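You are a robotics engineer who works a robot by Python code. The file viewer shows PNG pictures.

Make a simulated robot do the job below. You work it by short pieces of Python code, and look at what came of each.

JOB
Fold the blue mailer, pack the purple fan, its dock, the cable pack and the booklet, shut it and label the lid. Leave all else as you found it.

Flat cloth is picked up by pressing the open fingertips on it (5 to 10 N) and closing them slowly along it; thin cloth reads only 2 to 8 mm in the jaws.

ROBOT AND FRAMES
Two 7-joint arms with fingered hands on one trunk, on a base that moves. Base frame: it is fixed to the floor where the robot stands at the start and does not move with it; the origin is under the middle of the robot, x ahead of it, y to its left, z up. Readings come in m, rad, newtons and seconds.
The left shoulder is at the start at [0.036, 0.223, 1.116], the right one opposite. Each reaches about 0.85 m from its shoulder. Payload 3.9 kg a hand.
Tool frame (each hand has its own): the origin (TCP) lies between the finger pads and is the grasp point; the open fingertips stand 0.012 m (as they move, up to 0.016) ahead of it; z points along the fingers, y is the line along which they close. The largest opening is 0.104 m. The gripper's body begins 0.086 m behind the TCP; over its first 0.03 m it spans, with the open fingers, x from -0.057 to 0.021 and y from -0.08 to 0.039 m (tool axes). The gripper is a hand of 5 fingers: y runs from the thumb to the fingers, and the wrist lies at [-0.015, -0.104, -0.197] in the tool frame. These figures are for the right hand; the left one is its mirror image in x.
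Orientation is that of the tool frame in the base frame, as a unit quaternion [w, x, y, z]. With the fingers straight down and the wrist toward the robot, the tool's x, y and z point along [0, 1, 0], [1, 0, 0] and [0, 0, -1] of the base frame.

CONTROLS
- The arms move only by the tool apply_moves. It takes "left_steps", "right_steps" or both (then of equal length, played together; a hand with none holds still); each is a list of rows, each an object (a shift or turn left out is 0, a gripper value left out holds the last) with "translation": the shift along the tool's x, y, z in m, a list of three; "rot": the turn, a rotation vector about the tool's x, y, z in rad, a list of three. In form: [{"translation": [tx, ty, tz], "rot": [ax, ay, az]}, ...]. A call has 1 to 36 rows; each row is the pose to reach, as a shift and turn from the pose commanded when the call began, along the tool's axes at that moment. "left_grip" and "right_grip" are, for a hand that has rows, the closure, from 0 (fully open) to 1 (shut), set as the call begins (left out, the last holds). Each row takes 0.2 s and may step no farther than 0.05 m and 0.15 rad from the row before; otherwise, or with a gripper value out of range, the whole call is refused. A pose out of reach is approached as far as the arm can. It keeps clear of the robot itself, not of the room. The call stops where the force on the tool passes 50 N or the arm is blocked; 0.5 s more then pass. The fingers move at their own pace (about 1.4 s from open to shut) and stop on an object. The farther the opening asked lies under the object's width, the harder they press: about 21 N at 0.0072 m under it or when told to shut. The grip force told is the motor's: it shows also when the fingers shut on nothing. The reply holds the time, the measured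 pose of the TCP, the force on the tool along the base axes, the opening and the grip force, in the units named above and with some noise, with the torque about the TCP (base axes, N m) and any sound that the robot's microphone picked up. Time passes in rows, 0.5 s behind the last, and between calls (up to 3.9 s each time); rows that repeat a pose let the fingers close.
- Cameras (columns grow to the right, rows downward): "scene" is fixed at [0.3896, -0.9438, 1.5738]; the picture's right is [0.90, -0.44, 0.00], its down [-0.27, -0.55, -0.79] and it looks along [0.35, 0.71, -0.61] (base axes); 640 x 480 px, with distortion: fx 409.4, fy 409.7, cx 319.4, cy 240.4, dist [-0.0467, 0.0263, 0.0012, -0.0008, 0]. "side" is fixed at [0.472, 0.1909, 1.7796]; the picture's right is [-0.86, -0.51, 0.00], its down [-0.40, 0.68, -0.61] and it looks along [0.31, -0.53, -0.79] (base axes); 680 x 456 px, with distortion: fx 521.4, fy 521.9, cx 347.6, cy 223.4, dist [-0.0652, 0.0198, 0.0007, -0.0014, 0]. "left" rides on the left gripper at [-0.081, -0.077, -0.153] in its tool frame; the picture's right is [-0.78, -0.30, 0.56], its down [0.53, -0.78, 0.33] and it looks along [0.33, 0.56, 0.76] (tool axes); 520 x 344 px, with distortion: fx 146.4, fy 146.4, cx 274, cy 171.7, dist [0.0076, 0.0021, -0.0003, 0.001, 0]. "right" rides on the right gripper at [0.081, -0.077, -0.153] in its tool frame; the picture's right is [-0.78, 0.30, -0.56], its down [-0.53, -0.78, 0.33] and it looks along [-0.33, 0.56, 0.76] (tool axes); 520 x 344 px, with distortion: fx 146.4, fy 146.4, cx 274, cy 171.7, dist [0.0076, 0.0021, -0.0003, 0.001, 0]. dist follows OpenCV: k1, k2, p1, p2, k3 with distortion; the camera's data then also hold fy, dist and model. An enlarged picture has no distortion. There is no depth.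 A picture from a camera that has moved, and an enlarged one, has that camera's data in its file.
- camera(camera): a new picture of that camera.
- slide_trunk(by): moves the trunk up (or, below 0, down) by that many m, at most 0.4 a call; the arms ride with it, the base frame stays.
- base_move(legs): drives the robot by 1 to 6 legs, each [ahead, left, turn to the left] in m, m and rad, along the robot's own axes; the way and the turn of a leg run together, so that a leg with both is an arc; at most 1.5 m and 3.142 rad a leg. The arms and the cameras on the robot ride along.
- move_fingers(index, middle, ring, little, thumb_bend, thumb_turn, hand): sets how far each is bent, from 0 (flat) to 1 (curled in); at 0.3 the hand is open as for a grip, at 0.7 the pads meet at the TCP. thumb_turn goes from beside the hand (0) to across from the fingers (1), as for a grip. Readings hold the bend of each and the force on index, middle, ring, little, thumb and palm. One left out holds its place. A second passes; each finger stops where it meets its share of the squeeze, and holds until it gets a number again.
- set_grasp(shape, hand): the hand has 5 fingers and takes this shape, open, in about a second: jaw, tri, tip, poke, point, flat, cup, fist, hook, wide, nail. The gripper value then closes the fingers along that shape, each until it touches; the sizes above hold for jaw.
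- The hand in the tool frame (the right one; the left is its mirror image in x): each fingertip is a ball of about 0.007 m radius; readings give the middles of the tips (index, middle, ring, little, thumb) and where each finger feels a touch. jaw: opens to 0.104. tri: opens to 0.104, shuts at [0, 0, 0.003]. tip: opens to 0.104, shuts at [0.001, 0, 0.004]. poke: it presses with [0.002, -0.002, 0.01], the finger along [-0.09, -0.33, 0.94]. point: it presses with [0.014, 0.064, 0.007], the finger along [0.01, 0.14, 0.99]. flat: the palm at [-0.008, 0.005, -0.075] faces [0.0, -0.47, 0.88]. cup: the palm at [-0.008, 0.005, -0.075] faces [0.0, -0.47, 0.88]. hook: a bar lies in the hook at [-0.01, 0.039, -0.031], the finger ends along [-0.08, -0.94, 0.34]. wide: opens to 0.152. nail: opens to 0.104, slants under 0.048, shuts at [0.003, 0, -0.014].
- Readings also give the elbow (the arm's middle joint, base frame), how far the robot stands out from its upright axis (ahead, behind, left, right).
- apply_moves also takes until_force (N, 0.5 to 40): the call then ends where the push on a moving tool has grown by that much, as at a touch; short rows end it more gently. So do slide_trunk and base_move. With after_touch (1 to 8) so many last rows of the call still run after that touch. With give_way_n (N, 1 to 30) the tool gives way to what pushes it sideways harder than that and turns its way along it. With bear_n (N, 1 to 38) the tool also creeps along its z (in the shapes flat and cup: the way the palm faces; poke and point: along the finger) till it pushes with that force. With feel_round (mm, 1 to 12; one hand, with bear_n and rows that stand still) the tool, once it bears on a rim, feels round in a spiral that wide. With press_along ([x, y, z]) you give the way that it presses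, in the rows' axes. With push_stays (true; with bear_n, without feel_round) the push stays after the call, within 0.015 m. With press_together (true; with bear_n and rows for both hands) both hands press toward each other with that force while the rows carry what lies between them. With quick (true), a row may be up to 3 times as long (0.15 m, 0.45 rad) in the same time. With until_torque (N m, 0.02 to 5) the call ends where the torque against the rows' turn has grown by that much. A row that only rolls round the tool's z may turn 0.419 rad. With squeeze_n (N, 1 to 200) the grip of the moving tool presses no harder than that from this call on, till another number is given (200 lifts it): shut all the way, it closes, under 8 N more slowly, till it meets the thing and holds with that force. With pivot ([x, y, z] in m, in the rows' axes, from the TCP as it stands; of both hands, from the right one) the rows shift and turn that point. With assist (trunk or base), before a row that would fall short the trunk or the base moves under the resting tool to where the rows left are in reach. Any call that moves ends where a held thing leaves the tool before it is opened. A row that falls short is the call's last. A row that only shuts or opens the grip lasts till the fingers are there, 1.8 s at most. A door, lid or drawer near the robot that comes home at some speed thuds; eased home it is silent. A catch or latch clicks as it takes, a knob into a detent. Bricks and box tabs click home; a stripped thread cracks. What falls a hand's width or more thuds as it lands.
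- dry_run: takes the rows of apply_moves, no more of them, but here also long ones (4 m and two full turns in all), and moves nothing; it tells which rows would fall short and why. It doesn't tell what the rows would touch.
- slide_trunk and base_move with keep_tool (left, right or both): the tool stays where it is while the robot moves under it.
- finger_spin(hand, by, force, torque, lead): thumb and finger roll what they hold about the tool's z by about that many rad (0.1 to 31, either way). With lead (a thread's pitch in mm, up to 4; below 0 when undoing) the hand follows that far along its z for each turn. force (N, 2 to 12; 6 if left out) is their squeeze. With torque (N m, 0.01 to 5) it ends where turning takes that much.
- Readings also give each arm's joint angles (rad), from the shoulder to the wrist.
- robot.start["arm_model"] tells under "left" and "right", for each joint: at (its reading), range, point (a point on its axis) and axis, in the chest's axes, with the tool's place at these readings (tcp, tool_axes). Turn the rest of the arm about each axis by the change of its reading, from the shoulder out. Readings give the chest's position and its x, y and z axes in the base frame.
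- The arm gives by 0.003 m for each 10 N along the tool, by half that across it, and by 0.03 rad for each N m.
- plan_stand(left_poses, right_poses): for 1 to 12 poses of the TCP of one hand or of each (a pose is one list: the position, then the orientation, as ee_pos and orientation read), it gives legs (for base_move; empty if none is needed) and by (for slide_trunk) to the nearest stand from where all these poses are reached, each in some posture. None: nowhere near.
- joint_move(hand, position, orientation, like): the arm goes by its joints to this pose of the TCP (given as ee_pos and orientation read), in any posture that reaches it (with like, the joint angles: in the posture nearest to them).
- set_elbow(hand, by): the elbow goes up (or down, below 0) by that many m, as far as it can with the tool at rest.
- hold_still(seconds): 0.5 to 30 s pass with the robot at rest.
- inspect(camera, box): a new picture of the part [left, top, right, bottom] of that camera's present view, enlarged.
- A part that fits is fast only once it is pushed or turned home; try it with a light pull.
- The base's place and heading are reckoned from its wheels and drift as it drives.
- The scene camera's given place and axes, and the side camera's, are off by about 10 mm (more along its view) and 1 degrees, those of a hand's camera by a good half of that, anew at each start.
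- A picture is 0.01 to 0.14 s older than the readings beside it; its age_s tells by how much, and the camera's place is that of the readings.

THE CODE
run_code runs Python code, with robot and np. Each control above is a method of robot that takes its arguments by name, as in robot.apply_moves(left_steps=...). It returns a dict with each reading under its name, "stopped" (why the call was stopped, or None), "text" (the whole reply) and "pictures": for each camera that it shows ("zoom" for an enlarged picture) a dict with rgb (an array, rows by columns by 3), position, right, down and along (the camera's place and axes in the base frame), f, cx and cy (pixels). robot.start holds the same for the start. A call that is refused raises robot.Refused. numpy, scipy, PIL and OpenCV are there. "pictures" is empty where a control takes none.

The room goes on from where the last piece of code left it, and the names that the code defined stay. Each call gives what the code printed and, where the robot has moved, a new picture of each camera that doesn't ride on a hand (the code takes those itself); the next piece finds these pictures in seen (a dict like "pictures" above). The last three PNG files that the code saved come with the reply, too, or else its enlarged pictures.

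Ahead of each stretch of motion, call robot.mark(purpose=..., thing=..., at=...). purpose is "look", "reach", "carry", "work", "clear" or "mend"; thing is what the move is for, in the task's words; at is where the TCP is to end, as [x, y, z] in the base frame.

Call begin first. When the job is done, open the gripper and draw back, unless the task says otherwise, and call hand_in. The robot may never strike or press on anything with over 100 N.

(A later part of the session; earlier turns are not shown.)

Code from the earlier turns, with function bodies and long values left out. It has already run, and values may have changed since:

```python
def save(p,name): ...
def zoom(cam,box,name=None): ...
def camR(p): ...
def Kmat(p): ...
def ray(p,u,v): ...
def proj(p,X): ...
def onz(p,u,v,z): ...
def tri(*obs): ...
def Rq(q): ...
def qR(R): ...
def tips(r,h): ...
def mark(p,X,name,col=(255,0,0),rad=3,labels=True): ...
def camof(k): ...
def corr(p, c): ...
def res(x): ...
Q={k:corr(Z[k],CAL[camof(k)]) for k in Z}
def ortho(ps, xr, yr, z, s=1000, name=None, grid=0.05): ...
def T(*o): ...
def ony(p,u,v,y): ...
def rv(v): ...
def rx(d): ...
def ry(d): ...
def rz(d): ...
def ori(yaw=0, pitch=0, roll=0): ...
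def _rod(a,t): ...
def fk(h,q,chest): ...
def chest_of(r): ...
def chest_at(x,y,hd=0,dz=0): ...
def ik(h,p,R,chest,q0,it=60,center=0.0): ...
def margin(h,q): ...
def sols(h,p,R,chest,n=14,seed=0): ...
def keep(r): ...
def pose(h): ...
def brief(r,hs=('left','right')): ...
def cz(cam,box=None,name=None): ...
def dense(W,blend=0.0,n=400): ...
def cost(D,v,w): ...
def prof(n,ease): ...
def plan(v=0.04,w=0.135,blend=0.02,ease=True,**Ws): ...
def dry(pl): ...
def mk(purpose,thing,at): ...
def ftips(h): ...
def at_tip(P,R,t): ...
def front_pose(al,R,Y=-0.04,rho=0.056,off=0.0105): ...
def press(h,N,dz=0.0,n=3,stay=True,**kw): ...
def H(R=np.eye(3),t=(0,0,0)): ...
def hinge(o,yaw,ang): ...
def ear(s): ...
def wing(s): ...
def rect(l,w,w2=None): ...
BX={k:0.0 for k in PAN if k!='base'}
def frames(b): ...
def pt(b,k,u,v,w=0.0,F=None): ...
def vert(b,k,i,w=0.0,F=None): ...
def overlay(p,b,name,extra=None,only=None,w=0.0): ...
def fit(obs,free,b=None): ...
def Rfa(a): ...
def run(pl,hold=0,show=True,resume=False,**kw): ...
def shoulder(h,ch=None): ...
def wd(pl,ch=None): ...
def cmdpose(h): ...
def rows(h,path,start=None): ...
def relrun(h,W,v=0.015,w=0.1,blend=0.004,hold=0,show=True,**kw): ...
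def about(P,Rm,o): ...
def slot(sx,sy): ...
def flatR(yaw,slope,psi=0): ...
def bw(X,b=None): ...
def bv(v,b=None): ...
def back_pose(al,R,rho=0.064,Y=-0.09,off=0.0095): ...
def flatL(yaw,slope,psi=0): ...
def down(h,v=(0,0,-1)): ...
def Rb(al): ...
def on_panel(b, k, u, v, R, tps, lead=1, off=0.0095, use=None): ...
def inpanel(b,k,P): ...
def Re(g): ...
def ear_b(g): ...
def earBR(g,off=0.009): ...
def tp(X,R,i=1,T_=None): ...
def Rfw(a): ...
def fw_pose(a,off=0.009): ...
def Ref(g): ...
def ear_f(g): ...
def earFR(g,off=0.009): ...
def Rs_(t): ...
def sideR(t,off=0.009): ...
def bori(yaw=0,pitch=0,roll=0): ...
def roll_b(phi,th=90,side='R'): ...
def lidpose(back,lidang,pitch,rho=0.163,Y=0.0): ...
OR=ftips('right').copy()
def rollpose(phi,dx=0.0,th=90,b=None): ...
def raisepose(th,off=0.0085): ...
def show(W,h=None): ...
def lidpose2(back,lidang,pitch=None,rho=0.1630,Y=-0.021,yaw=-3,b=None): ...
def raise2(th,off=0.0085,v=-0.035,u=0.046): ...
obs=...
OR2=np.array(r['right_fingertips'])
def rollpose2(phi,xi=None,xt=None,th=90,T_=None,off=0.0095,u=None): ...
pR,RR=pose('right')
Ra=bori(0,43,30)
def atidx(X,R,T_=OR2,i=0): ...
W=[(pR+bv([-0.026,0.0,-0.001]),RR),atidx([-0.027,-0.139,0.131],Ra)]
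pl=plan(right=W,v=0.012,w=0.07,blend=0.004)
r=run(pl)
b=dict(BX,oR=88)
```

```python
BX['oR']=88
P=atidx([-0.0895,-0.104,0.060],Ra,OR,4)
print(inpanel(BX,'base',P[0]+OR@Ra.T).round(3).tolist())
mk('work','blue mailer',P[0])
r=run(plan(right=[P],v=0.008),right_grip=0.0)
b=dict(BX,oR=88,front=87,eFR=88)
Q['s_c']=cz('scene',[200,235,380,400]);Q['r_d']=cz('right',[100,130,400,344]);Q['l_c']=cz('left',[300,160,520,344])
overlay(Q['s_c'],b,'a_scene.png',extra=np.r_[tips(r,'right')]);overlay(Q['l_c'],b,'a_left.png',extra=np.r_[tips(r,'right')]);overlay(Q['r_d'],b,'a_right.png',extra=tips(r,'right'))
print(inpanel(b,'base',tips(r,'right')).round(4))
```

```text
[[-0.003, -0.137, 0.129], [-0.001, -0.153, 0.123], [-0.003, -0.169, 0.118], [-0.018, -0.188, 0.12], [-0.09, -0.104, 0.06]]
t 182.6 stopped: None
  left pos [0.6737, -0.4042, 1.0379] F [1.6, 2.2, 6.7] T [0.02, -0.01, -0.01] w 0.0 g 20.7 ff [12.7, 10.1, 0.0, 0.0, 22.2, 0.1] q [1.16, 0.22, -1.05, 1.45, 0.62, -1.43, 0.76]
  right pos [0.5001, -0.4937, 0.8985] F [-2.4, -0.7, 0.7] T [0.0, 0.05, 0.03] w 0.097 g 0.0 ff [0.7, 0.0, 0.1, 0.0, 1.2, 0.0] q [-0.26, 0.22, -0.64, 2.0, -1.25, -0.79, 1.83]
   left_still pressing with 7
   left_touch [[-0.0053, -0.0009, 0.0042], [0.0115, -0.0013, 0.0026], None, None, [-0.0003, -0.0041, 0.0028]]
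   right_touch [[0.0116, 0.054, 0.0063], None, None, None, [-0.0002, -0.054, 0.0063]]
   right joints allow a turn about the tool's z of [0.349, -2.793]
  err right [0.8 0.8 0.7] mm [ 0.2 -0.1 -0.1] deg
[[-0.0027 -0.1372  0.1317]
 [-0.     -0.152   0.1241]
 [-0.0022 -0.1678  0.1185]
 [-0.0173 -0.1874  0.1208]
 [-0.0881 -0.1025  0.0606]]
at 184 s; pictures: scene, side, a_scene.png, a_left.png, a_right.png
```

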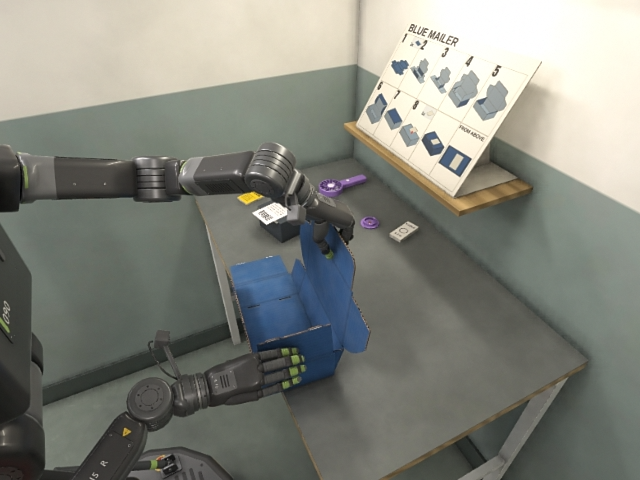

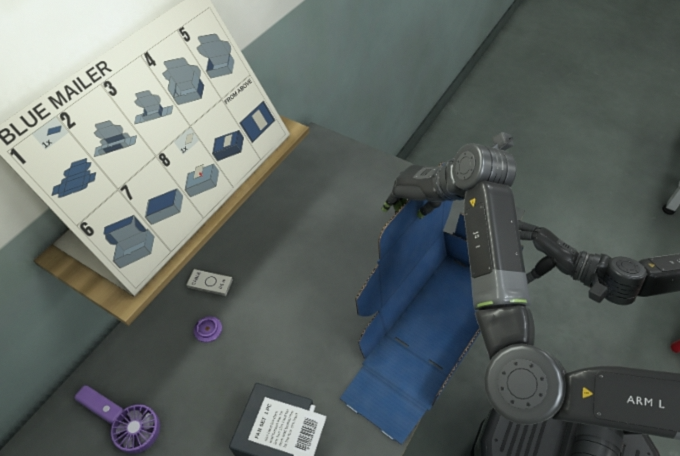

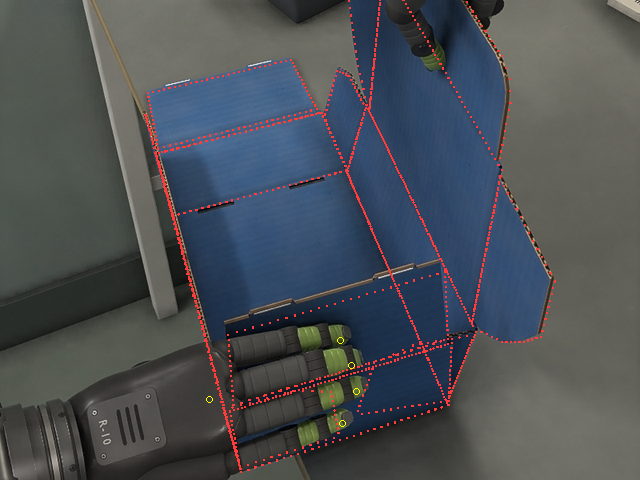

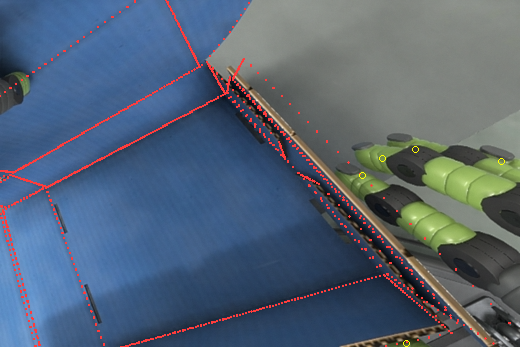

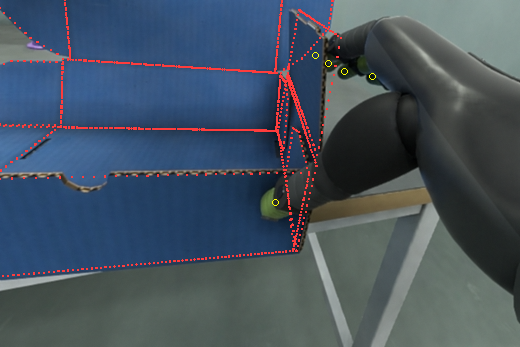

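```python
BX.update(oR=90,front=88,eFR=90)
def rollR(phi): return bori(np.interp(phi,[0,45,90,140],[0,9,19,21]),np.interp(phi,[0,45,90,140],[43,36,16,-5]),np.interp(phi,[0,45,90,140],[30,18,0,-22]))
def rollpose3(phi,xt=-0.0892,th=90,off=0.0095,u=None,lead=None):
    R=rollR(phi);b=roll_b(phi,th);lead=(0 if phi<=90 else 2) if lead is None else lead
    if u is None: u=np.interp(phi,[0,60,90],[0.046,0.055,0.066]) if phi<=90 else np.interp(phi,[90,140],[0.037,0.052])
    p,R=on_panel(b,'iR',u,0,R,OR,lead=lead,use=[0,1,2,3],off=off)
    t_=inpanel(BX,'base',p+OR@R.T)
    return (p+bv([xt-t_[4,0],0,0]),R)
W=[rollpose3(f) for f in (12,25,40,55)]
for P,R in W: print(inpanel(BX,'base',P+OR@R.T).round(3).tolist())
pl=plan(right=W,v=0.01,w=0.06,blend=0.004);dry(pl)
mk('work','blue mailer',W[-1][0])
r=run(pl)
b=roll_b(55)
Q['s_c']=cz('scene',[200,235,380,400]);Q['r_d']=cz('right',[100,100,400,314]);Q['l_c']=cz('left',[300,160,520,344])
overlay(Q['s_c'],b,'a_scene.png',extra=np.r_[tips(r,'right')]);overlay(Q['l_c'],b,'a_left.png',extra=np.r_[tips(r,'right')]);overlay(Q['r_d'],b,'a_right.png',extra=tips(r,'right'))
print(inpanel(b,'base',tips(r,'right')).round(4))
```

```text
[[0.001, -0.124, 0.134], [0.004, -0.14, 0.128], [0.003, -0.156, 0.124], [-0.011, -0.176, 0.128], [-0.089, -0.1, 0.065]]
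[[0.004, -0.111, 0.134], [0.008, -0.127, 0.13], [0.007, -0.144, 0.126], [-0.005, -0.164, 0.132], [-0.089, -0.097, 0.067]]
[[0.007, -0.097, 0.13], [0.011, -0.112, 0.127], [0.012, -0.129, 0.125], [0.001, -0.15, 0.132], [-0.089, -0.094, 0.065]]
[[0.011, -0.083, 0.123], [0.016, -0.099, 0.121], [0.018, -0.115, 0.12], [0.01, -0.136, 0.13], [-0.089, -0.094, 0.065]]
9 rows: every row is in reach
right fingertips at the last pose, as now bent (base frame): [[0.555, -0.459, 0.92], [0.563, -0.476, 0.921], [0.563, -0.493, 0.92], [0.552, -0.513, 0.931], [0.462, -0.46, 0.868]]
t 189.1 stopped: None
  left pos [0.6741, -0.4039, 1.038] F [0.5, 1.9, 6.0] T [0.03, 0.02, -0.04] w 0.0 g 20.9 ff [13.2, 9.5, 0.1, 0.1, 22.1, 0.0] q [1.16, 0.22, -1.05, 1.45, 0.62, -1.44, 0.76]
  right pos [0.51, -0.4648, 0.8969] F [-1.1, -1.6, 1.1] T [0.04, -0.1, -0.07] w 0.1037 g 0.0 ff [2.2, 0.0, 0.0, 0.0, 0.0, 0.0] q [-0.03, 0.35, -0.76, 2.09, -0.64, -0.94, 1.18]
   left_still pressing with 7
   left_touch [[-0.0074, -0.0009, 0.0042], [0.0113, -0.0019, 0.0018], None, None, [0.0002, -0.0046, 0.0033]]
   right_touch [[0.009, 0.0579, 0.0072], None, None, None, None]
   right joints allow a turn about the tool's z of [0.524, -2.269]
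  err right [-1.  -1.7 -1. ] mm [ 0.1  0.  -0.1] deg
[[ 0.0121 -0.0842  0.1251]
 [ 0.0156 -0.1005  0.1196]
 [ 0.0174 -0.1173  0.1191]
 [ 0.0089 -0.1382  0.1294]
 [-0.0897 -0.0956  0.0637]]
at 189 s; pictures: scene, side, a_scene.png, a_left.png, a_right.png
```

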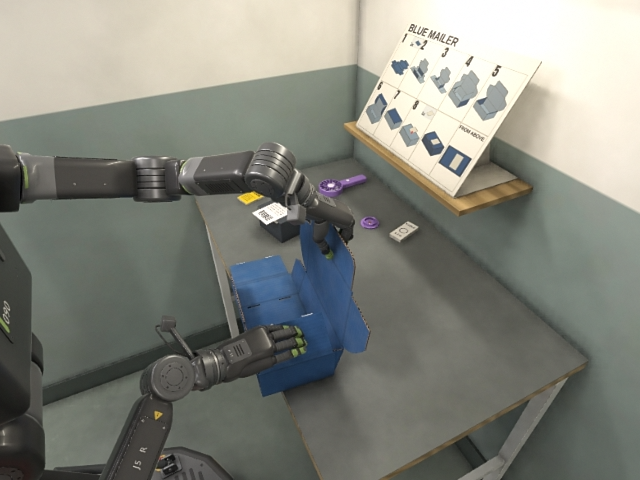

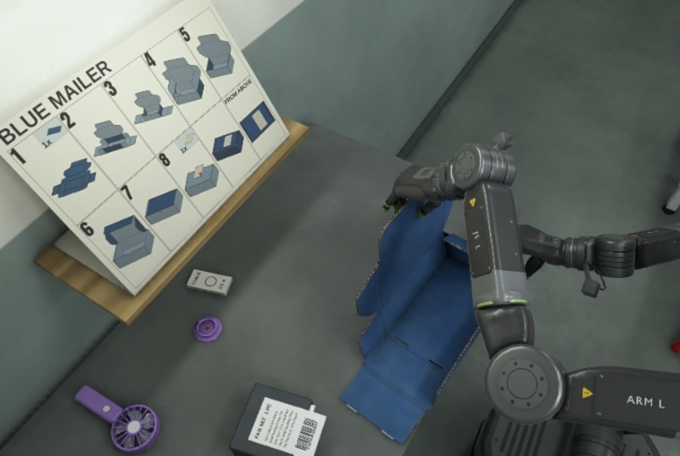

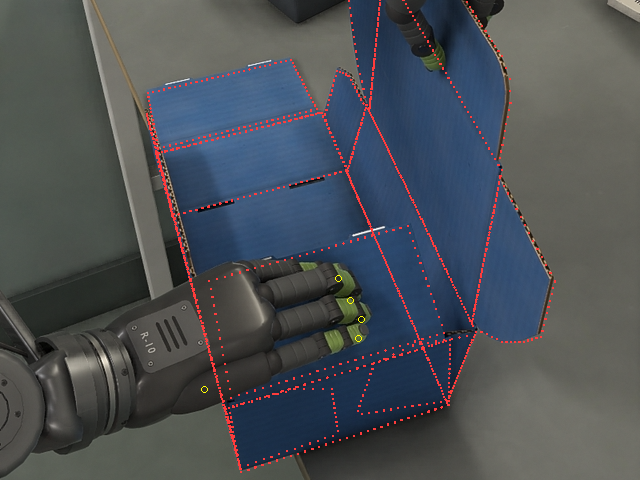

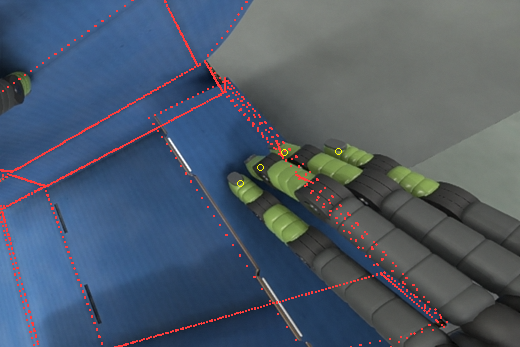

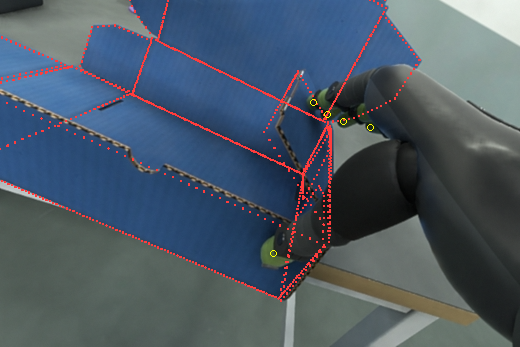

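```python
BX.update(roll_b(52))
pL,RL=pose('left');x0=inpanel(BX,'base',pL)[0]
W=[(bw([x,x0[1],z]),rv(bv([0,-1,0])*np.radians(a))@RL) for x,z,a in ((0.098,x0[2]+0.002,4),(0.080,x0[2]+0.0025,8),(0.062,x0[2]+0.001,12))]
print([ (rz(-BX['yaw'])@R[:,2]).round(2) for p,R in [(pL,RL)]+W])
mk('work','blue mailer',W[-1][0])
r=relrun('left',W,v=0.012,bear_n=6.5,push_stays=True,press_along=down('left'))
b=dict(BX,back=86,lid=14)
Q['s_c']=cz('scene',[200,235,380,400]);Q['r_d']=cz('right',[100,60,400,274]);Q['l_c']=cz('left',[300,160,520,344])
overlay(Q['s_c'],b,'a_scene.png',extra=np.r_[tips(r,'right')]);overlay(Q['l_c'],b,'a_left.png',extra=np.r_[tips(r,'right')]);overlay(Q['r_d'],b,'a_right.png',extra=tips(r,'right'))
print(inpanel(b,'base',tips(r,'right')).round(4),inpanel(b,'base',pose('left')[0]))
```

```text
[array([ 0.02,  0.  , -1.  ]), array([ 0.09,  0.  , -1.  ]), array([ 0.16,  0.  , -0.99]), array([ 0.22,  0.  , -0.97])]
t 191.0 stopped: None
  left pos [0.6192, -0.398, 1.0383] F [-0.2, 2.2, 10.7] T [0.03, 0.01, -0.04] w 0.0 g 21.2 ff [13.6, 10.2, 0.0, 0.0, 22.2, 0.0] q [1.02, 0.36, -1.09, 1.86, 0.38, -1.46, 0.94]
  right pos [0.5103, -0.4644, 0.897] F [1.4, -1.4, 1.4] T [0.06, -0.03, -0.06] w 0.1009 g 0.1 ff [1.9, 0.0, 0.1, 0.0, 0.0, 0.0] q [-0.03, 0.35, -0.75, 2.09, -0.64, -0.94, 1.18]
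   left_still pressing with 6.5
   left_touch [[-0.0075, -0.0017, 0.0044], [0.0108, -0.0023, 0.0034], None, None, [-0.0003, -0.005, 0.0024]]
   right_touch [[0.0086, 0.0582, 0.0056], None, None, None, None]
   left joints allow a turn about the tool's z of [3.665, -0.873]
[[ 0.0135 -0.0843  0.1254]
 [ 0.0158 -0.1     0.1197]
 [ 0.0176 -0.1169  0.1192]
 [ 0.0091 -0.1378  0.1295]
 [-0.0894 -0.0951  0.0638]] [[ 0.0616 -0.015   0.2365]]
at 191 s; pictures: scene, side, a_scene.png, a_left.png, a_right.png
```

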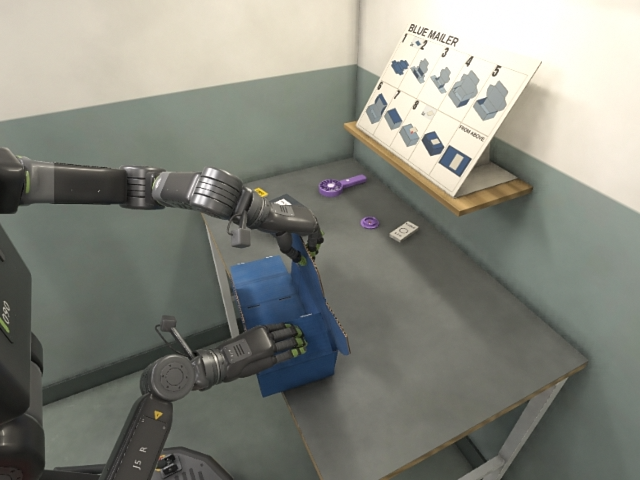

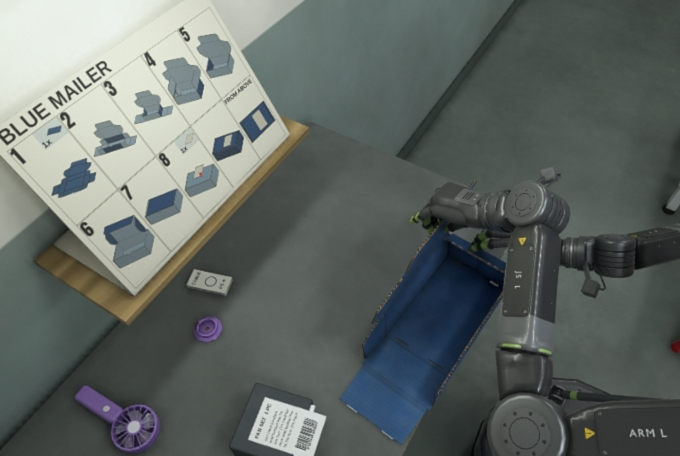

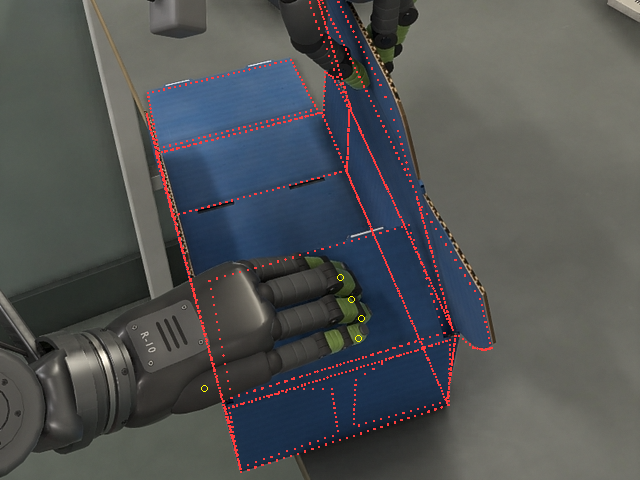

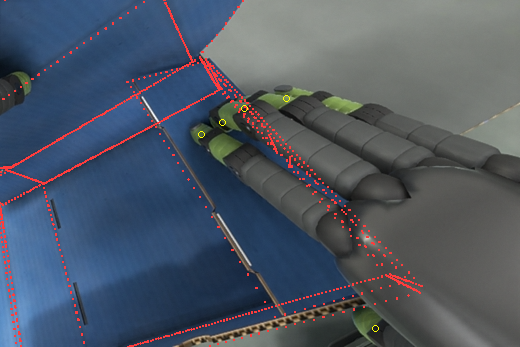

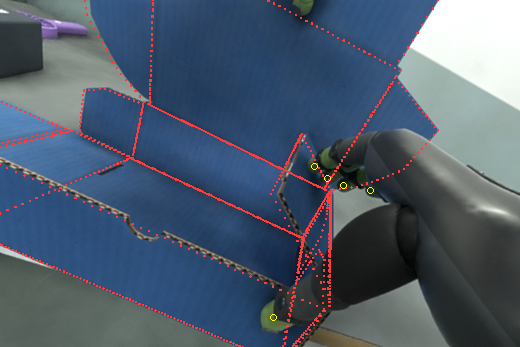

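```python
BX.update(back=86,lid=14,front=90)
W=[rollpose3(f,xt=-0.0905) for f in (68,80,90,102,115,128,140)]
for f,(P,R) in zip((68,80,90,102,115,128,140),W): print(f,inpanel(BX,'base',P+OR@R.T).round(3).tolist(), inpanel(roll_b(f),'iR',P+OR@R.T)[:4,[0,2]].round(3).tolist(), 'palm',inpanel(BX,'base',P+R@np.array([-0.008,0.005,-0.075]))[0].round(3))
pl=plan(right=W,v=0.012,w=0.07,blend=0.004);dry(pl)
```

```text
68 [[0.012, -0.071, 0.114], [0.019, -0.086, 0.113], [0.022, -0.103, 0.114], [0.016, -0.123, 0.127], [-0.09, -0.095, 0.066]] [[0.058, -0.01], [0.043, -0.015], [0.028, -0.022], [0.015, -0.042]] palm [-0.061 -0.111  0.16 ]
80 [[0.014, -0.061, 0.103], [0.021, -0.076, 0.103], [0.025, -0.092, 0.106], [0.021, -0.111, 0.121], [-0.09, -0.096, 0.065]] [[0.062, -0.009], [0.048, -0.013], [0.032, -0.018], [0.016, -0.037]] palm [-0.054 -0.1    0.158]
90 [[0.014, -0.054, 0.091], [0.022, -0.069, 0.093], [0.027, -0.085, 0.096], [0.024, -0.102, 0.114], [-0.091, -0.096, 0.062]] [[0.066, -0.009], [0.051, -0.011], [0.036, -0.015], [0.018, -0.032]] palm [-0.049 -0.09   0.153]
102 [[0.015, -0.048, 0.076], [0.023, -0.062, 0.078], [0.028, -0.078, 0.084], [0.027, -0.093, 0.103], [-0.09, -0.094, 0.057]] [[0.071, -0.01], [0.057, -0.009], [0.041, -0.012], [0.021, -0.027]] palm [-0.044 -0.077  0.145]
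115 [[0.016, -0.047, 0.059], [0.024, -0.061, 0.063], [0.029, -0.075, 0.07], [0.029, -0.088, 0.091], [-0.091, -0.093, 0.052]] [[0.075, -0.012], [0.061, -0.009], [0.045, -0.01], [0.024, -0.023]] palm [-0.04  -0.066  0.134]
128 [[0.016, -0.048, 0.043], [0.025, -0.062, 0.048], [0.03, -0.076, 0.057], [0.031, -0.086, 0.079], [-0.091, -0.094, 0.048]] [[0.078, -0.015], [0.064, -0.011], [0.048, -0.009], [0.026, -0.021]] palm [-0.035 -0.057  0.123]
140 [[0.017, -0.053, 0.029], [0.025, -0.066, 0.036], [0.031, -0.079, 0.045], [0.033, -0.086, 0.069], [-0.091, -0.095, 0.044]] [[0.081, -0.019], [0.068, -0.013], [0.052, -0.01], [0.029, -0.019]] palm [-0.031 -0.052  0.112]
15 rows: every row is in reach
right fingertips at the last pose, as now bent (base frame): [[0.573, -0.428, 0.832], [0.576, -0.444, 0.837], [0.58, -0.457, 0.846], [0.581, -0.465, 0.87], [0.458, -0.46, 0.844]]
at 191 s; pictures: scene, side
```

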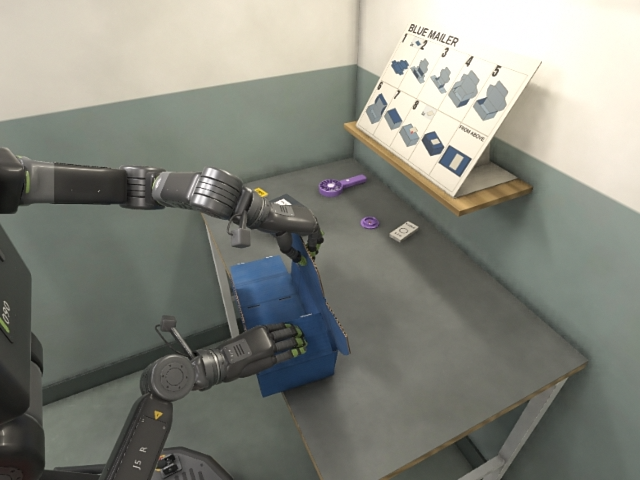

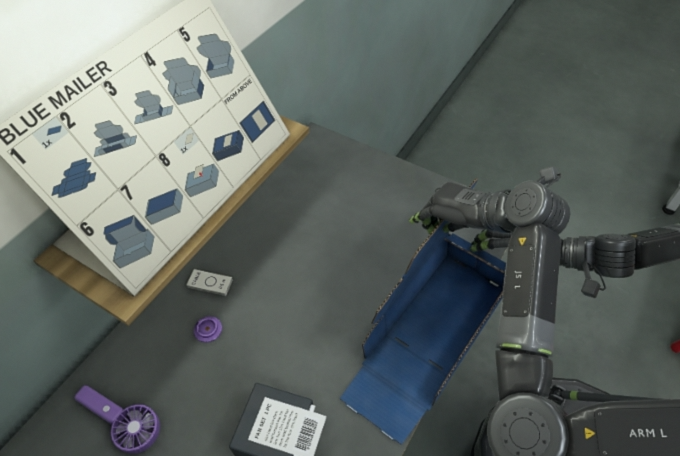

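```python
mk('work','blue mailer',W[-1][0])
r=run(pl)
b=roll_b(140)
Q['s_c']=cz('scene',[200,235,380,400]);Q['d_c']=cz('side',[400,200,540,340]);Q['l_c']=cz('left',[300,160,520,344])
overlay(Q['s_c'],b,'a_scene.png',extra=np.r_[tips(r,'right')]);overlay(Q['l_c'],b,'a_left.png',extra=np.r_[tips(r,'right')]);overlay(Q['d_c'],b,'a_side.png',extra=tips(r,'right'))
print(inpanel(b,'base',tips(r,'right')).round(4))
```

```text
t 194.6 stopped: None
  left pos [0.6172, -0.3967, 1.0399] F [-0.4, 0.1, 7.9] T [0.0, 0.05, -0.04] w 0.0 g 21.1 ff [14.7, 8.0, 0.1, 0.0, 22.2, 0.1] q [1.03, 0.36, -1.09, 1.86, 0.39, -1.47, 0.94]
  right pos [0.515, -0.4444, 0.8409] F [-2.9, 2.3, 3.7] T [-0.06, -0.12, 0.07] w 0.0958 g 0.0 ff [0.1, 0.6, 1.8, 0.0, 2.6, 0.0] q [0.44, 0.1, -0.97, 1.71, -0.23, -1.68, 0.58]
   left_still pressing with 6.5
   left_touch [[-0.0071, -0.0029, 0.0029], [0.0107, -0.0038, 0.0016], None, None, [0.0001, -0.0057, 0.0028]]
   right_touch [None, [-0.0151, 0.061, 0.0114], [-0.0302, 0.0636, 0.0068], None, [0.0012, -0.0412, -0.0384]]
   right joints allow a turn about the tool's z of [0.698, -1.745]
  err right [-1.9  2.3 -0.6] mm [-0.2 -0.1  0.4] deg
[[ 0.0149 -0.0504  0.0296]
 [ 0.022  -0.0643  0.0354]
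 [ 0.0289 -0.0763  0.0448]
 [ 0.0304 -0.0836  0.0684]
 [-0.0914 -0.0923  0.0412]]
at 195 s; pictures: scene, side, a_scene.png, a_left.png, a_side.png
```

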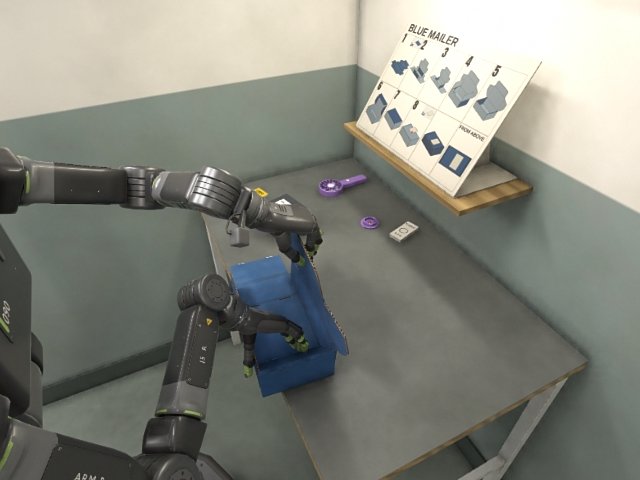

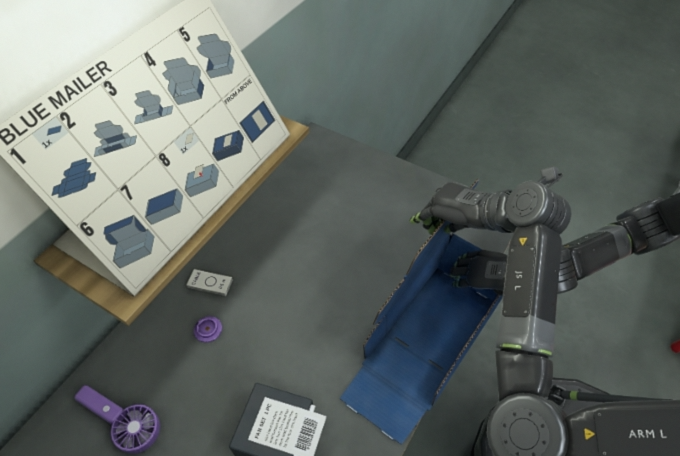

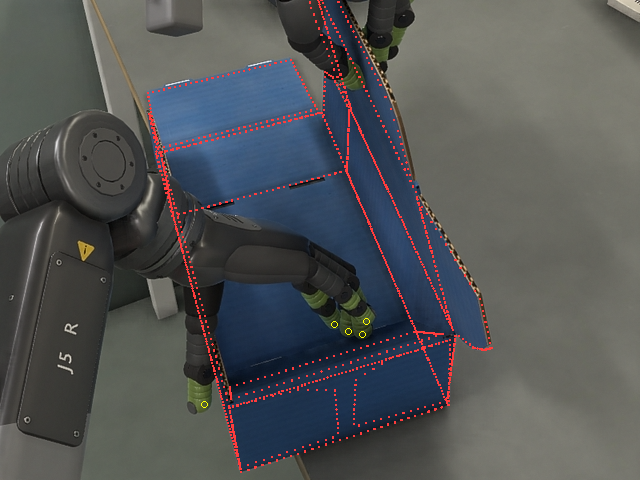

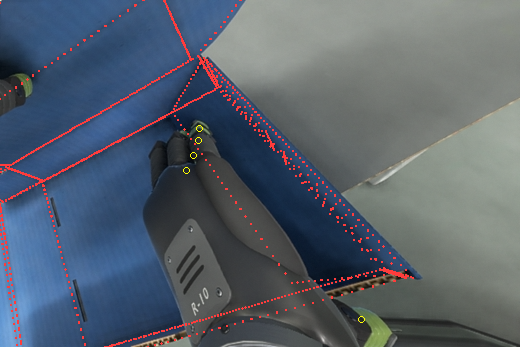

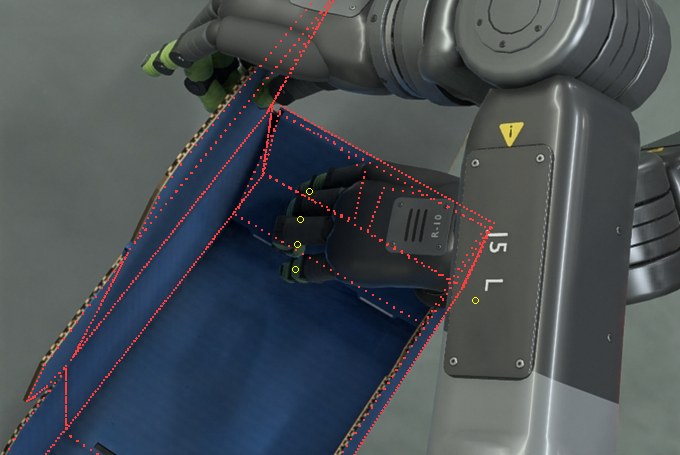

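```python
BX.update(roll_b(139))
def yawpose(yaw,xm,roll,pitch,phi=140,u=0.050):
    R=bori(yaw,pitch,roll);p,R=on_panel(roll_b(phi),'iR',u,0,R,OR,lead=2,use=[0,1,2,3],off=0.0095)
    t_=inpanel(BX,'base',p+OR@R.T);return (p+bv([xm-t_[1,0],0,0]),R)
W=[yawpose(27,0.002,-22,-4,u=0.052),yawpose(42,-0.010,-20,-2,u=0.053),yawpose(65,-0.006,-11,0,u=0.054),yawpose(88,0.004,0,0,142,u=0.055)]
TH=np.array([[0,-0.06,0.001],[0,-0.056,-0.02],[0,-0.052,-0.04],[0,-0.046,-0.062],[0,-0.04,-0.085]])
edge=np.r_[np.linspace([-0.079,0,0.078],[-0.079,-0.127,0.080],40),np.linspace([-0.079,-0.127,0.081],[0.079,-0.127,0.081],40),np.linspace([-0.079,-0.127,0.0],[-0.079,-0.127,0.08],20)]
pl=plan(right=W,v=0.014,w=0.10,blend=0.006)
for P,R in [pose('right')]+pl['right']:
    t_=inpanel(BX,'base',P+OR@R.T);th=inpanel(BX,'base',P+np.concatenate([np.linspace(a,c,8) for a,c in zip(TH[:-1],TH[1:])])@R.T)
    print(t_[[0,2,4]].round(3).tolist(),'uw',inpanel(BX,'iR',P+OR@R.T)[:4,[0,2]].round(3).tolist(),'thumb clr',np.linalg.norm(th[:,None]-edge[None],axis=2).min().round(3))
dry(pl);wd(pl)
```

```text
[[0.015, -0.051, 0.029], [0.029, -0.076, 0.045], [-0.092, -0.093, 0.043]] uw [[0.083, -0.019], [0.07, -0.013], [0.054, -0.01], [0.032, -0.02]] thumb clr 0.009
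[[0.008, -0.052, 0.029], [0.023, -0.077, 0.045], [-0.097, -0.098, 0.043]] uw [[0.082, -0.018], [0.069, -0.013], [0.054, -0.01], [0.031, -0.02]] thumb clr 0.014
[[-0.003, -0.054, 0.029], [0.013, -0.078, 0.045], [-0.106, -0.106, 0.042]] uw [[0.081, -0.017], [0.068, -0.012], [0.053, -0.009], [0.03, -0.019]] thumb clr 0.024
[[-0.011, -0.056, 0.029], [0.007, -0.079, 0.045], [-0.109, -0.117, 0.041]] uw [[0.08, -0.015], [0.067, -0.011], [0.053, -0.009], [0.03, -0.018]] thumb clr 0.029
[[-0.016, -0.057, 0.029], [0.004, -0.078, 0.045], [-0.108, -0.127, 0.04]] uw [[0.079, -0.014], [0.067, -0.011], [0.053, -0.009], [0.03, -0.018]] thumb clr 0.03
[[-0.022, -0.059, 0.029], [0.001, -0.078, 0.044], [-0.106, -0.138, 0.038]] uw [[0.078, -0.013], [0.067, -0.01], [0.053, -0.009], [0.031, -0.018]] thumb clr 0.029
[[-0.022, -0.06, 0.03], [0.002, -0.078, 0.044], [-0.099, -0.146, 0.038]] uw [[0.076, -0.013], [0.067, -0.01], [0.054, -0.009], [0.031, -0.018]] thumb clr 0.023
[[-0.022, -0.061, 0.03], [0.005, -0.077, 0.044], [-0.09, -0.155, 0.038]] uw [[0.075, -0.012], [0.066, -0.01], [0.054, -0.009], [0.032, -0.017]] thumb clr 0.019
[[-0.022, -0.063, 0.031], [0.006, -0.077, 0.044], [-0.081, -0.163, 0.038]] uw [[0.073, -0.011], [0.065, -0.009], [0.055, -0.009], [0.033, -0.017]] thumb clr 0.021
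[[-0.022, -0.066, 0.032], [0.008, -0.077, 0.044], [-0.072, -0.17, 0.038]] uw [[0.071, -0.01], [0.064, -0.009], [0.054, -0.009], [0.033, -0.017]] thumb clr 0.029
[[-0.021, -0.068, 0.033], [0.009, -0.077, 0.044], [-0.062, -0.176, 0.038]] uw [[0.068, -0.009], [0.063, -0.009], [0.055, -0.009], [0.033, -0.017]] thumb clr 0.037
[[-0.019, -0.069, 0.035], [0.013, -0.076, 0.043], [-0.05, -0.181, 0.04]] uw [[0.066, -0.009], [0.063, -0.009], [0.055, -0.01], [0.035, -0.018]] thumb clr 0.042
[[-0.017, -0.071, 0.036], [0.015, -0.075, 0.044], [-0.038, -0.185, 0.041]] uw [[0.064, -0.008], [0.062, -0.009], [0.056, -0.01], [0.037, -0.019]] thumb clr 0.048
[[-0.015, -0.073, 0.038], [0.018, -0.074, 0.044], [-0.026, -0.189, 0.042]] uw [[0.061, -0.008], [0.061, -0.009], [0.056, -0.011], [0.038, -0.02]] thumb clr 0.052
[[-0.013, -0.076, 0.039], [0.02, -0.074, 0.044], [-0.016, -0.192, 0.043]] uw [[0.059, -0.007], [0.059, -0.009], [0.056, -0.011], [0.039, -0.021]] thumb clr 0.056
[[-0.013, -0.077, 0.04], [0.021, -0.074, 0.044], [-0.011, -0.193, 0.043]] uw [[0.057, -0.007], [0.059, -0.009], [0.056, -0.011], [0.039, -0.021]] thumb clr 0.057
15 rows: every row is in reach
right fingertips at the last pose, as now bent (base frame): [[0.538, -0.451, 0.845], [0.555, -0.451, 0.844], [0.571, -0.453, 0.848], [0.586, -0.458, 0.867], [0.526, -0.568, 0.847]]
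right wrist dist [0.44 0.42 0.41 0.39 0.38 0.38 0.38 0.38 0.39 0.4  0.41 0.43 0.44 0.46 0.47]
at 195 s; pictures: scene, side
```

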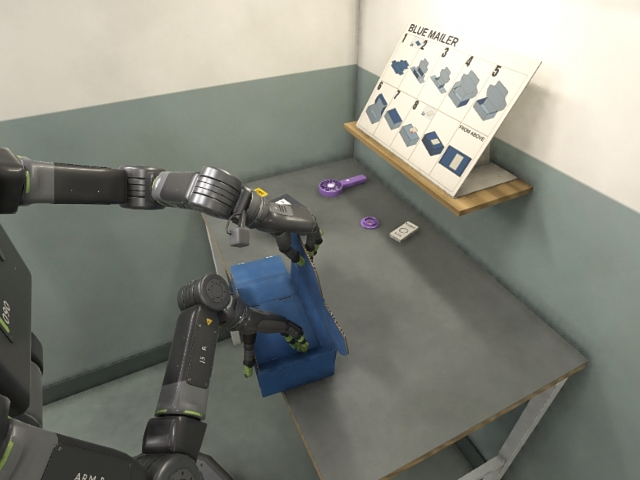

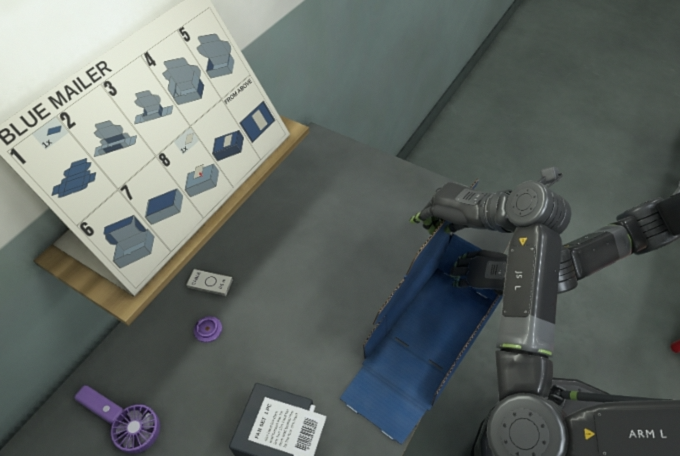

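```python
mk('work','blue mailer',W[-1][0])
r=run(pl,resume=True)
b=roll_b(142)
Q['s_c']=cz('scene',[200,235,380,400]);Q['d_c']=cz('side',[400,200,540,340]);Q['l_c']=cz('left',[300,160,520,344])
overlay(Q['s_c'],b,'a_scene.png',extra=np.r_[tips(r,'right')]);overlay(Q['l_c'],b,'a_left.png',extra=np.r_[tips(r,'right')]);overlay(Q['d_c'],b,'a_side.png',extra=tips(r,'right'))
print(inpanel(b,'base',tips(r,'right')).round(4))
```

```text
t 198.3 stopped: None
  left pos [0.6187, -0.399, 1.0396] F [-0.1, 0.7, 6.2] T [0.02, 0.02, -0.05] w 0.0 g 20.5 ff [15.5, 8.6, 0.0, 0.0, 23.4, 0.1] q [1.03, 0.36, -1.09, 1.86, 0.39, -1.47, 0.94]
  right pos [0.5369, -0.507, 0.8488] F [-1.4, 0.4, 0.5] T [0.06, 0.0, 0.05] w 0.0974 g 0.1 ff [0.0, 1.5, 0.0, 0.0, 0.0, 0.0] q [0.7, 0.63, -0.99, 1.6, 1.31, -1.05, -0.71]
   left_still pressing with 6.5
   left_touch [[-0.007, -0.0021, 0.0041], [0.0136, -0.0038, 0.0023], None, None, [-0.0007, -0.0061, 0.0035]]
   right_touch [None, [-0.0115, 0.0548, 0.0072], None, None, None]
   right joints allow a turn about the tool's z of [2.443, -2.094]
  err right [1.1 0.7 2.8] mm [ 0.2  0.1 -0.1] deg
[[-0.0118 -0.0733  0.0445]
 [ 0.005  -0.0743  0.043 ]
 [ 0.0221 -0.0739  0.048 ]
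 [ 0.0373 -0.0772  0.0662]
 [-0.0102 -0.1919  0.0452]]
at 198 s; pictures: scene, side, a_scene.png, a_left.png, a_side.png
```

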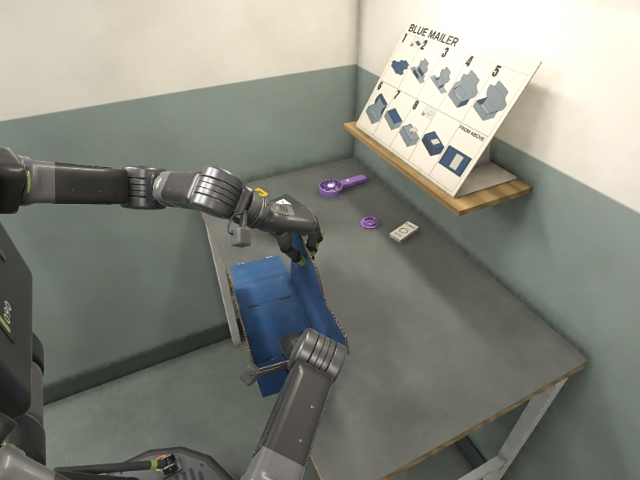

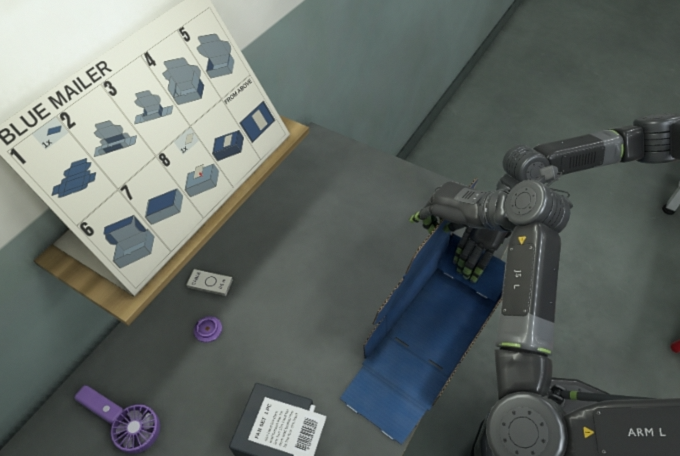

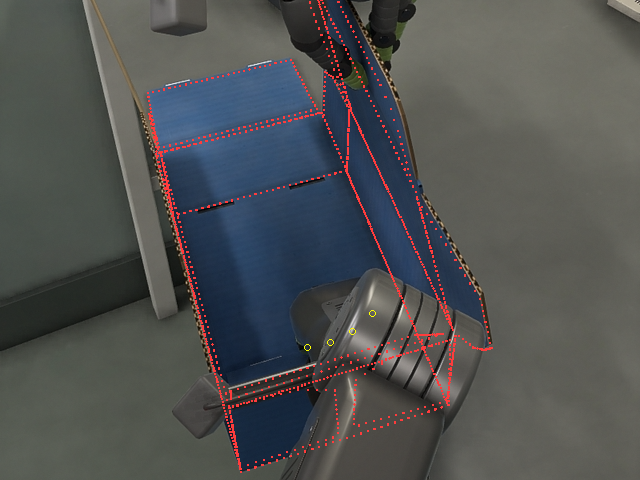

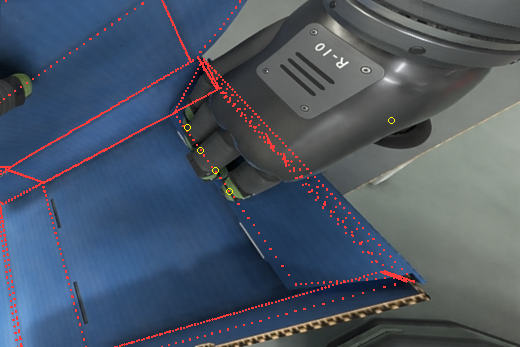

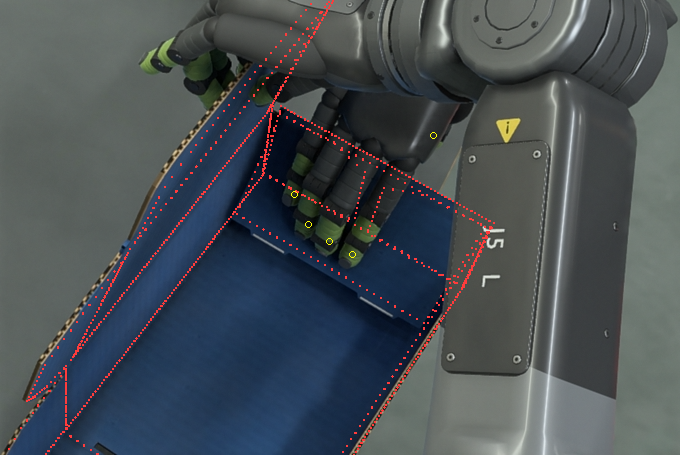

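```python
BX.update(roll_b(137));BX['front']=84
P=(bw([-0.010,-0.1228,0.028]),bori(90,0,0))
pl=plan(right=[P],v=0.0045)
mk('work','blue mailer',P[0])
r=run(pl,right_grip=1.0,hold=3)
b=roll_b(180)
Q['s_c']=cz('scene',[200,235,380,400]);Q['d_c']=cz('side',[400,200,540,340],'a_side.png');Q['l_c']=cz('left',[300,160,520,344],'a_left.png');Q['r_c']=cz('right',None,'a_right.png')
print(inpanel(b,'base',tips(r,'right')).round(4))
```

```text
t 200.8 stopped: None
  left pos [0.6188, -0.3985, 1.0396] F [-0.6, 1.7, 5.9] T [0.0, 0.04, -0.01] w 0.0 g 20.5 ff [15.0, 8.5, 0.0, 0.0, 23.1, 0.0] q [1.03, 0.36, -1.09, 1.86, 0.39, -1.47, 0.94]
  right pos [0.5322, -0.4972, 0.8308] F [-0.1, 1.8, -0.6] T [0.02, 0.01, -0.01] w 0.0679 g 4.5 ff [1.5, 0.0, 0.2, 0.1, 0.1, 0.1] q [0.69, 0.59, -1.01, 1.56, 1.3, -1.04, -0.76]
   left_mean force [-0.52, 1.64, 6.47]
   left_still pressing with 6.5
   left_touch [[-0.007, -0.0017, 0.0029], [0.0101, -0.004, 0.0024], None, None, [-0.0014, -0.0061, 0.0028]]
   right_mean force [1.21, 1.32, 1.56]
   right_touch [[0.0062, 0.0511, 0.0072], None, None, None, None]
   right joints allow a turn about the tool's z of [2.618, -1.92]
  err right [-3.6 -0.2  1. ] mm [-0.3  0.  -0.1] deg
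[[-0.0194 -0.0691  0.0252]
 [-0.0023 -0.0662  0.0251]
 [ 0.0132 -0.0708  0.0294]
 [ 0.0299 -0.0728  0.045 ]
 [-0.0137 -0.1418  0.0271]]
at 204 s; pictures: scene, side, a_side.png, a_left.png, a_right.png
```

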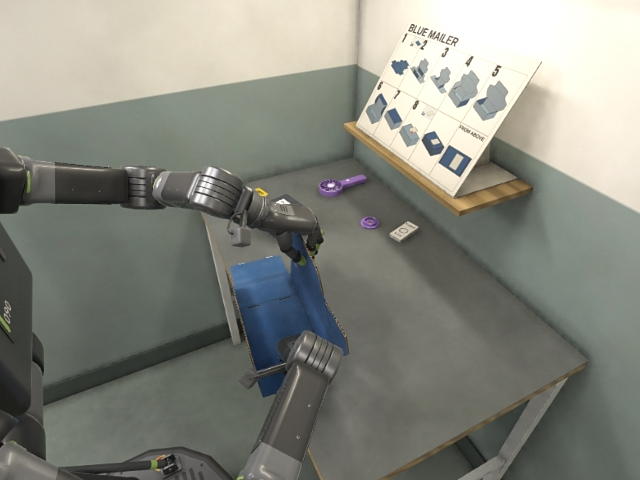

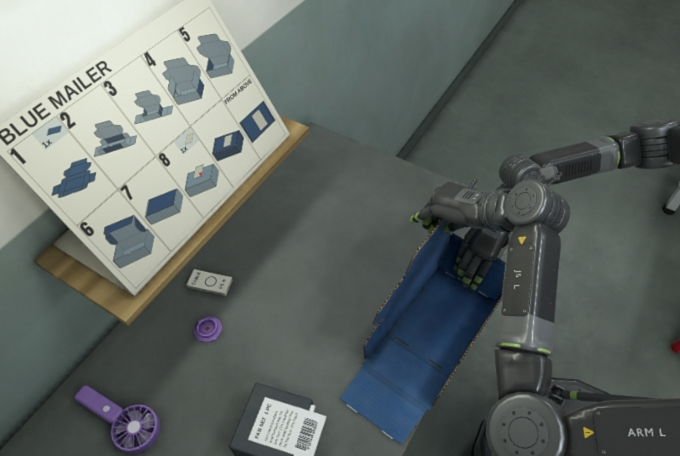

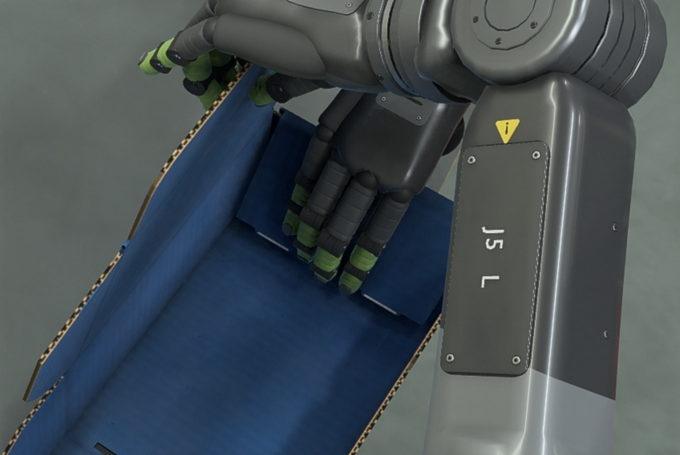

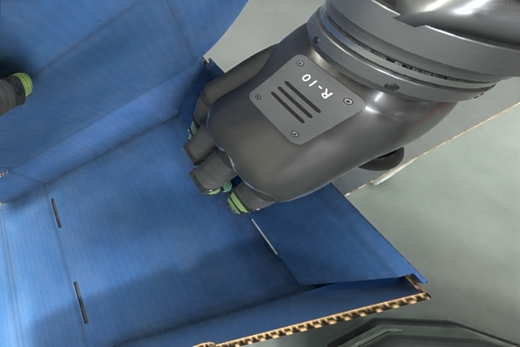

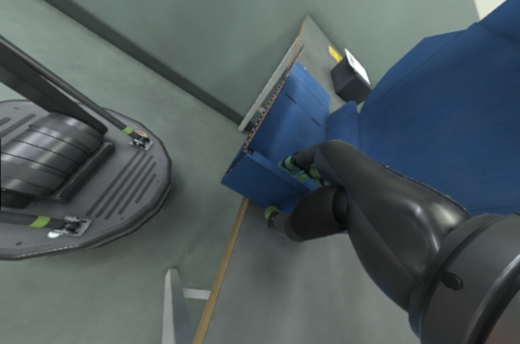

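```python
r=keep(robot.hold_still(seconds=0.5));brief(r,('right',));print(r['right_bend'])
print(inpanel(BX,'base',tips(r,'right')).round(4))
Q['d_c']=cz('side',[420,220,520,320],'a_side.png');Q['r_c']=cz('right',[190,100,380,260],'a_right.png')
```

```text
t 206.0 stopped: None
  right pos [0.5322, -0.4973, 0.8309] F [-0.5, 1.2, 1.2] T [0.02, 0.02, -0.02] w 0.0653 g 4.7 ff [1.1, 0.3, 0.0, 0.1, 0.1, 0.0] q [0.69, 0.59, -1.01, 1.56, 1.3, -1.04, -0.76]
   left_mean force [-0.69, 1.37, 6.2]
   left_still pressing with 6.5
   left_touch [[-0.0069, -0.0029, 0.004], [0.0105, -0.003, 0.0031], None, None, [-0.0011, -0.0064, 0.0034]]
   right_mean force [0.27, 1.3, 1.11]
   right_touch [[0.0062, 0.0489, 0.007], None, None, None, None]
[0.33, 0.33, 0.36, 0.36, 0.63, 1.0]
[[-0.0188 -0.0701  0.0249]
 [-0.0025 -0.0689  0.0253]
 [ 0.0136 -0.0719  0.0283]
 [ 0.0299 -0.0713  0.0449]
 [-0.0152 -0.1386  0.027 ]]
at 207 s; pictures: scene, side, a_side.png, a_right.png
```

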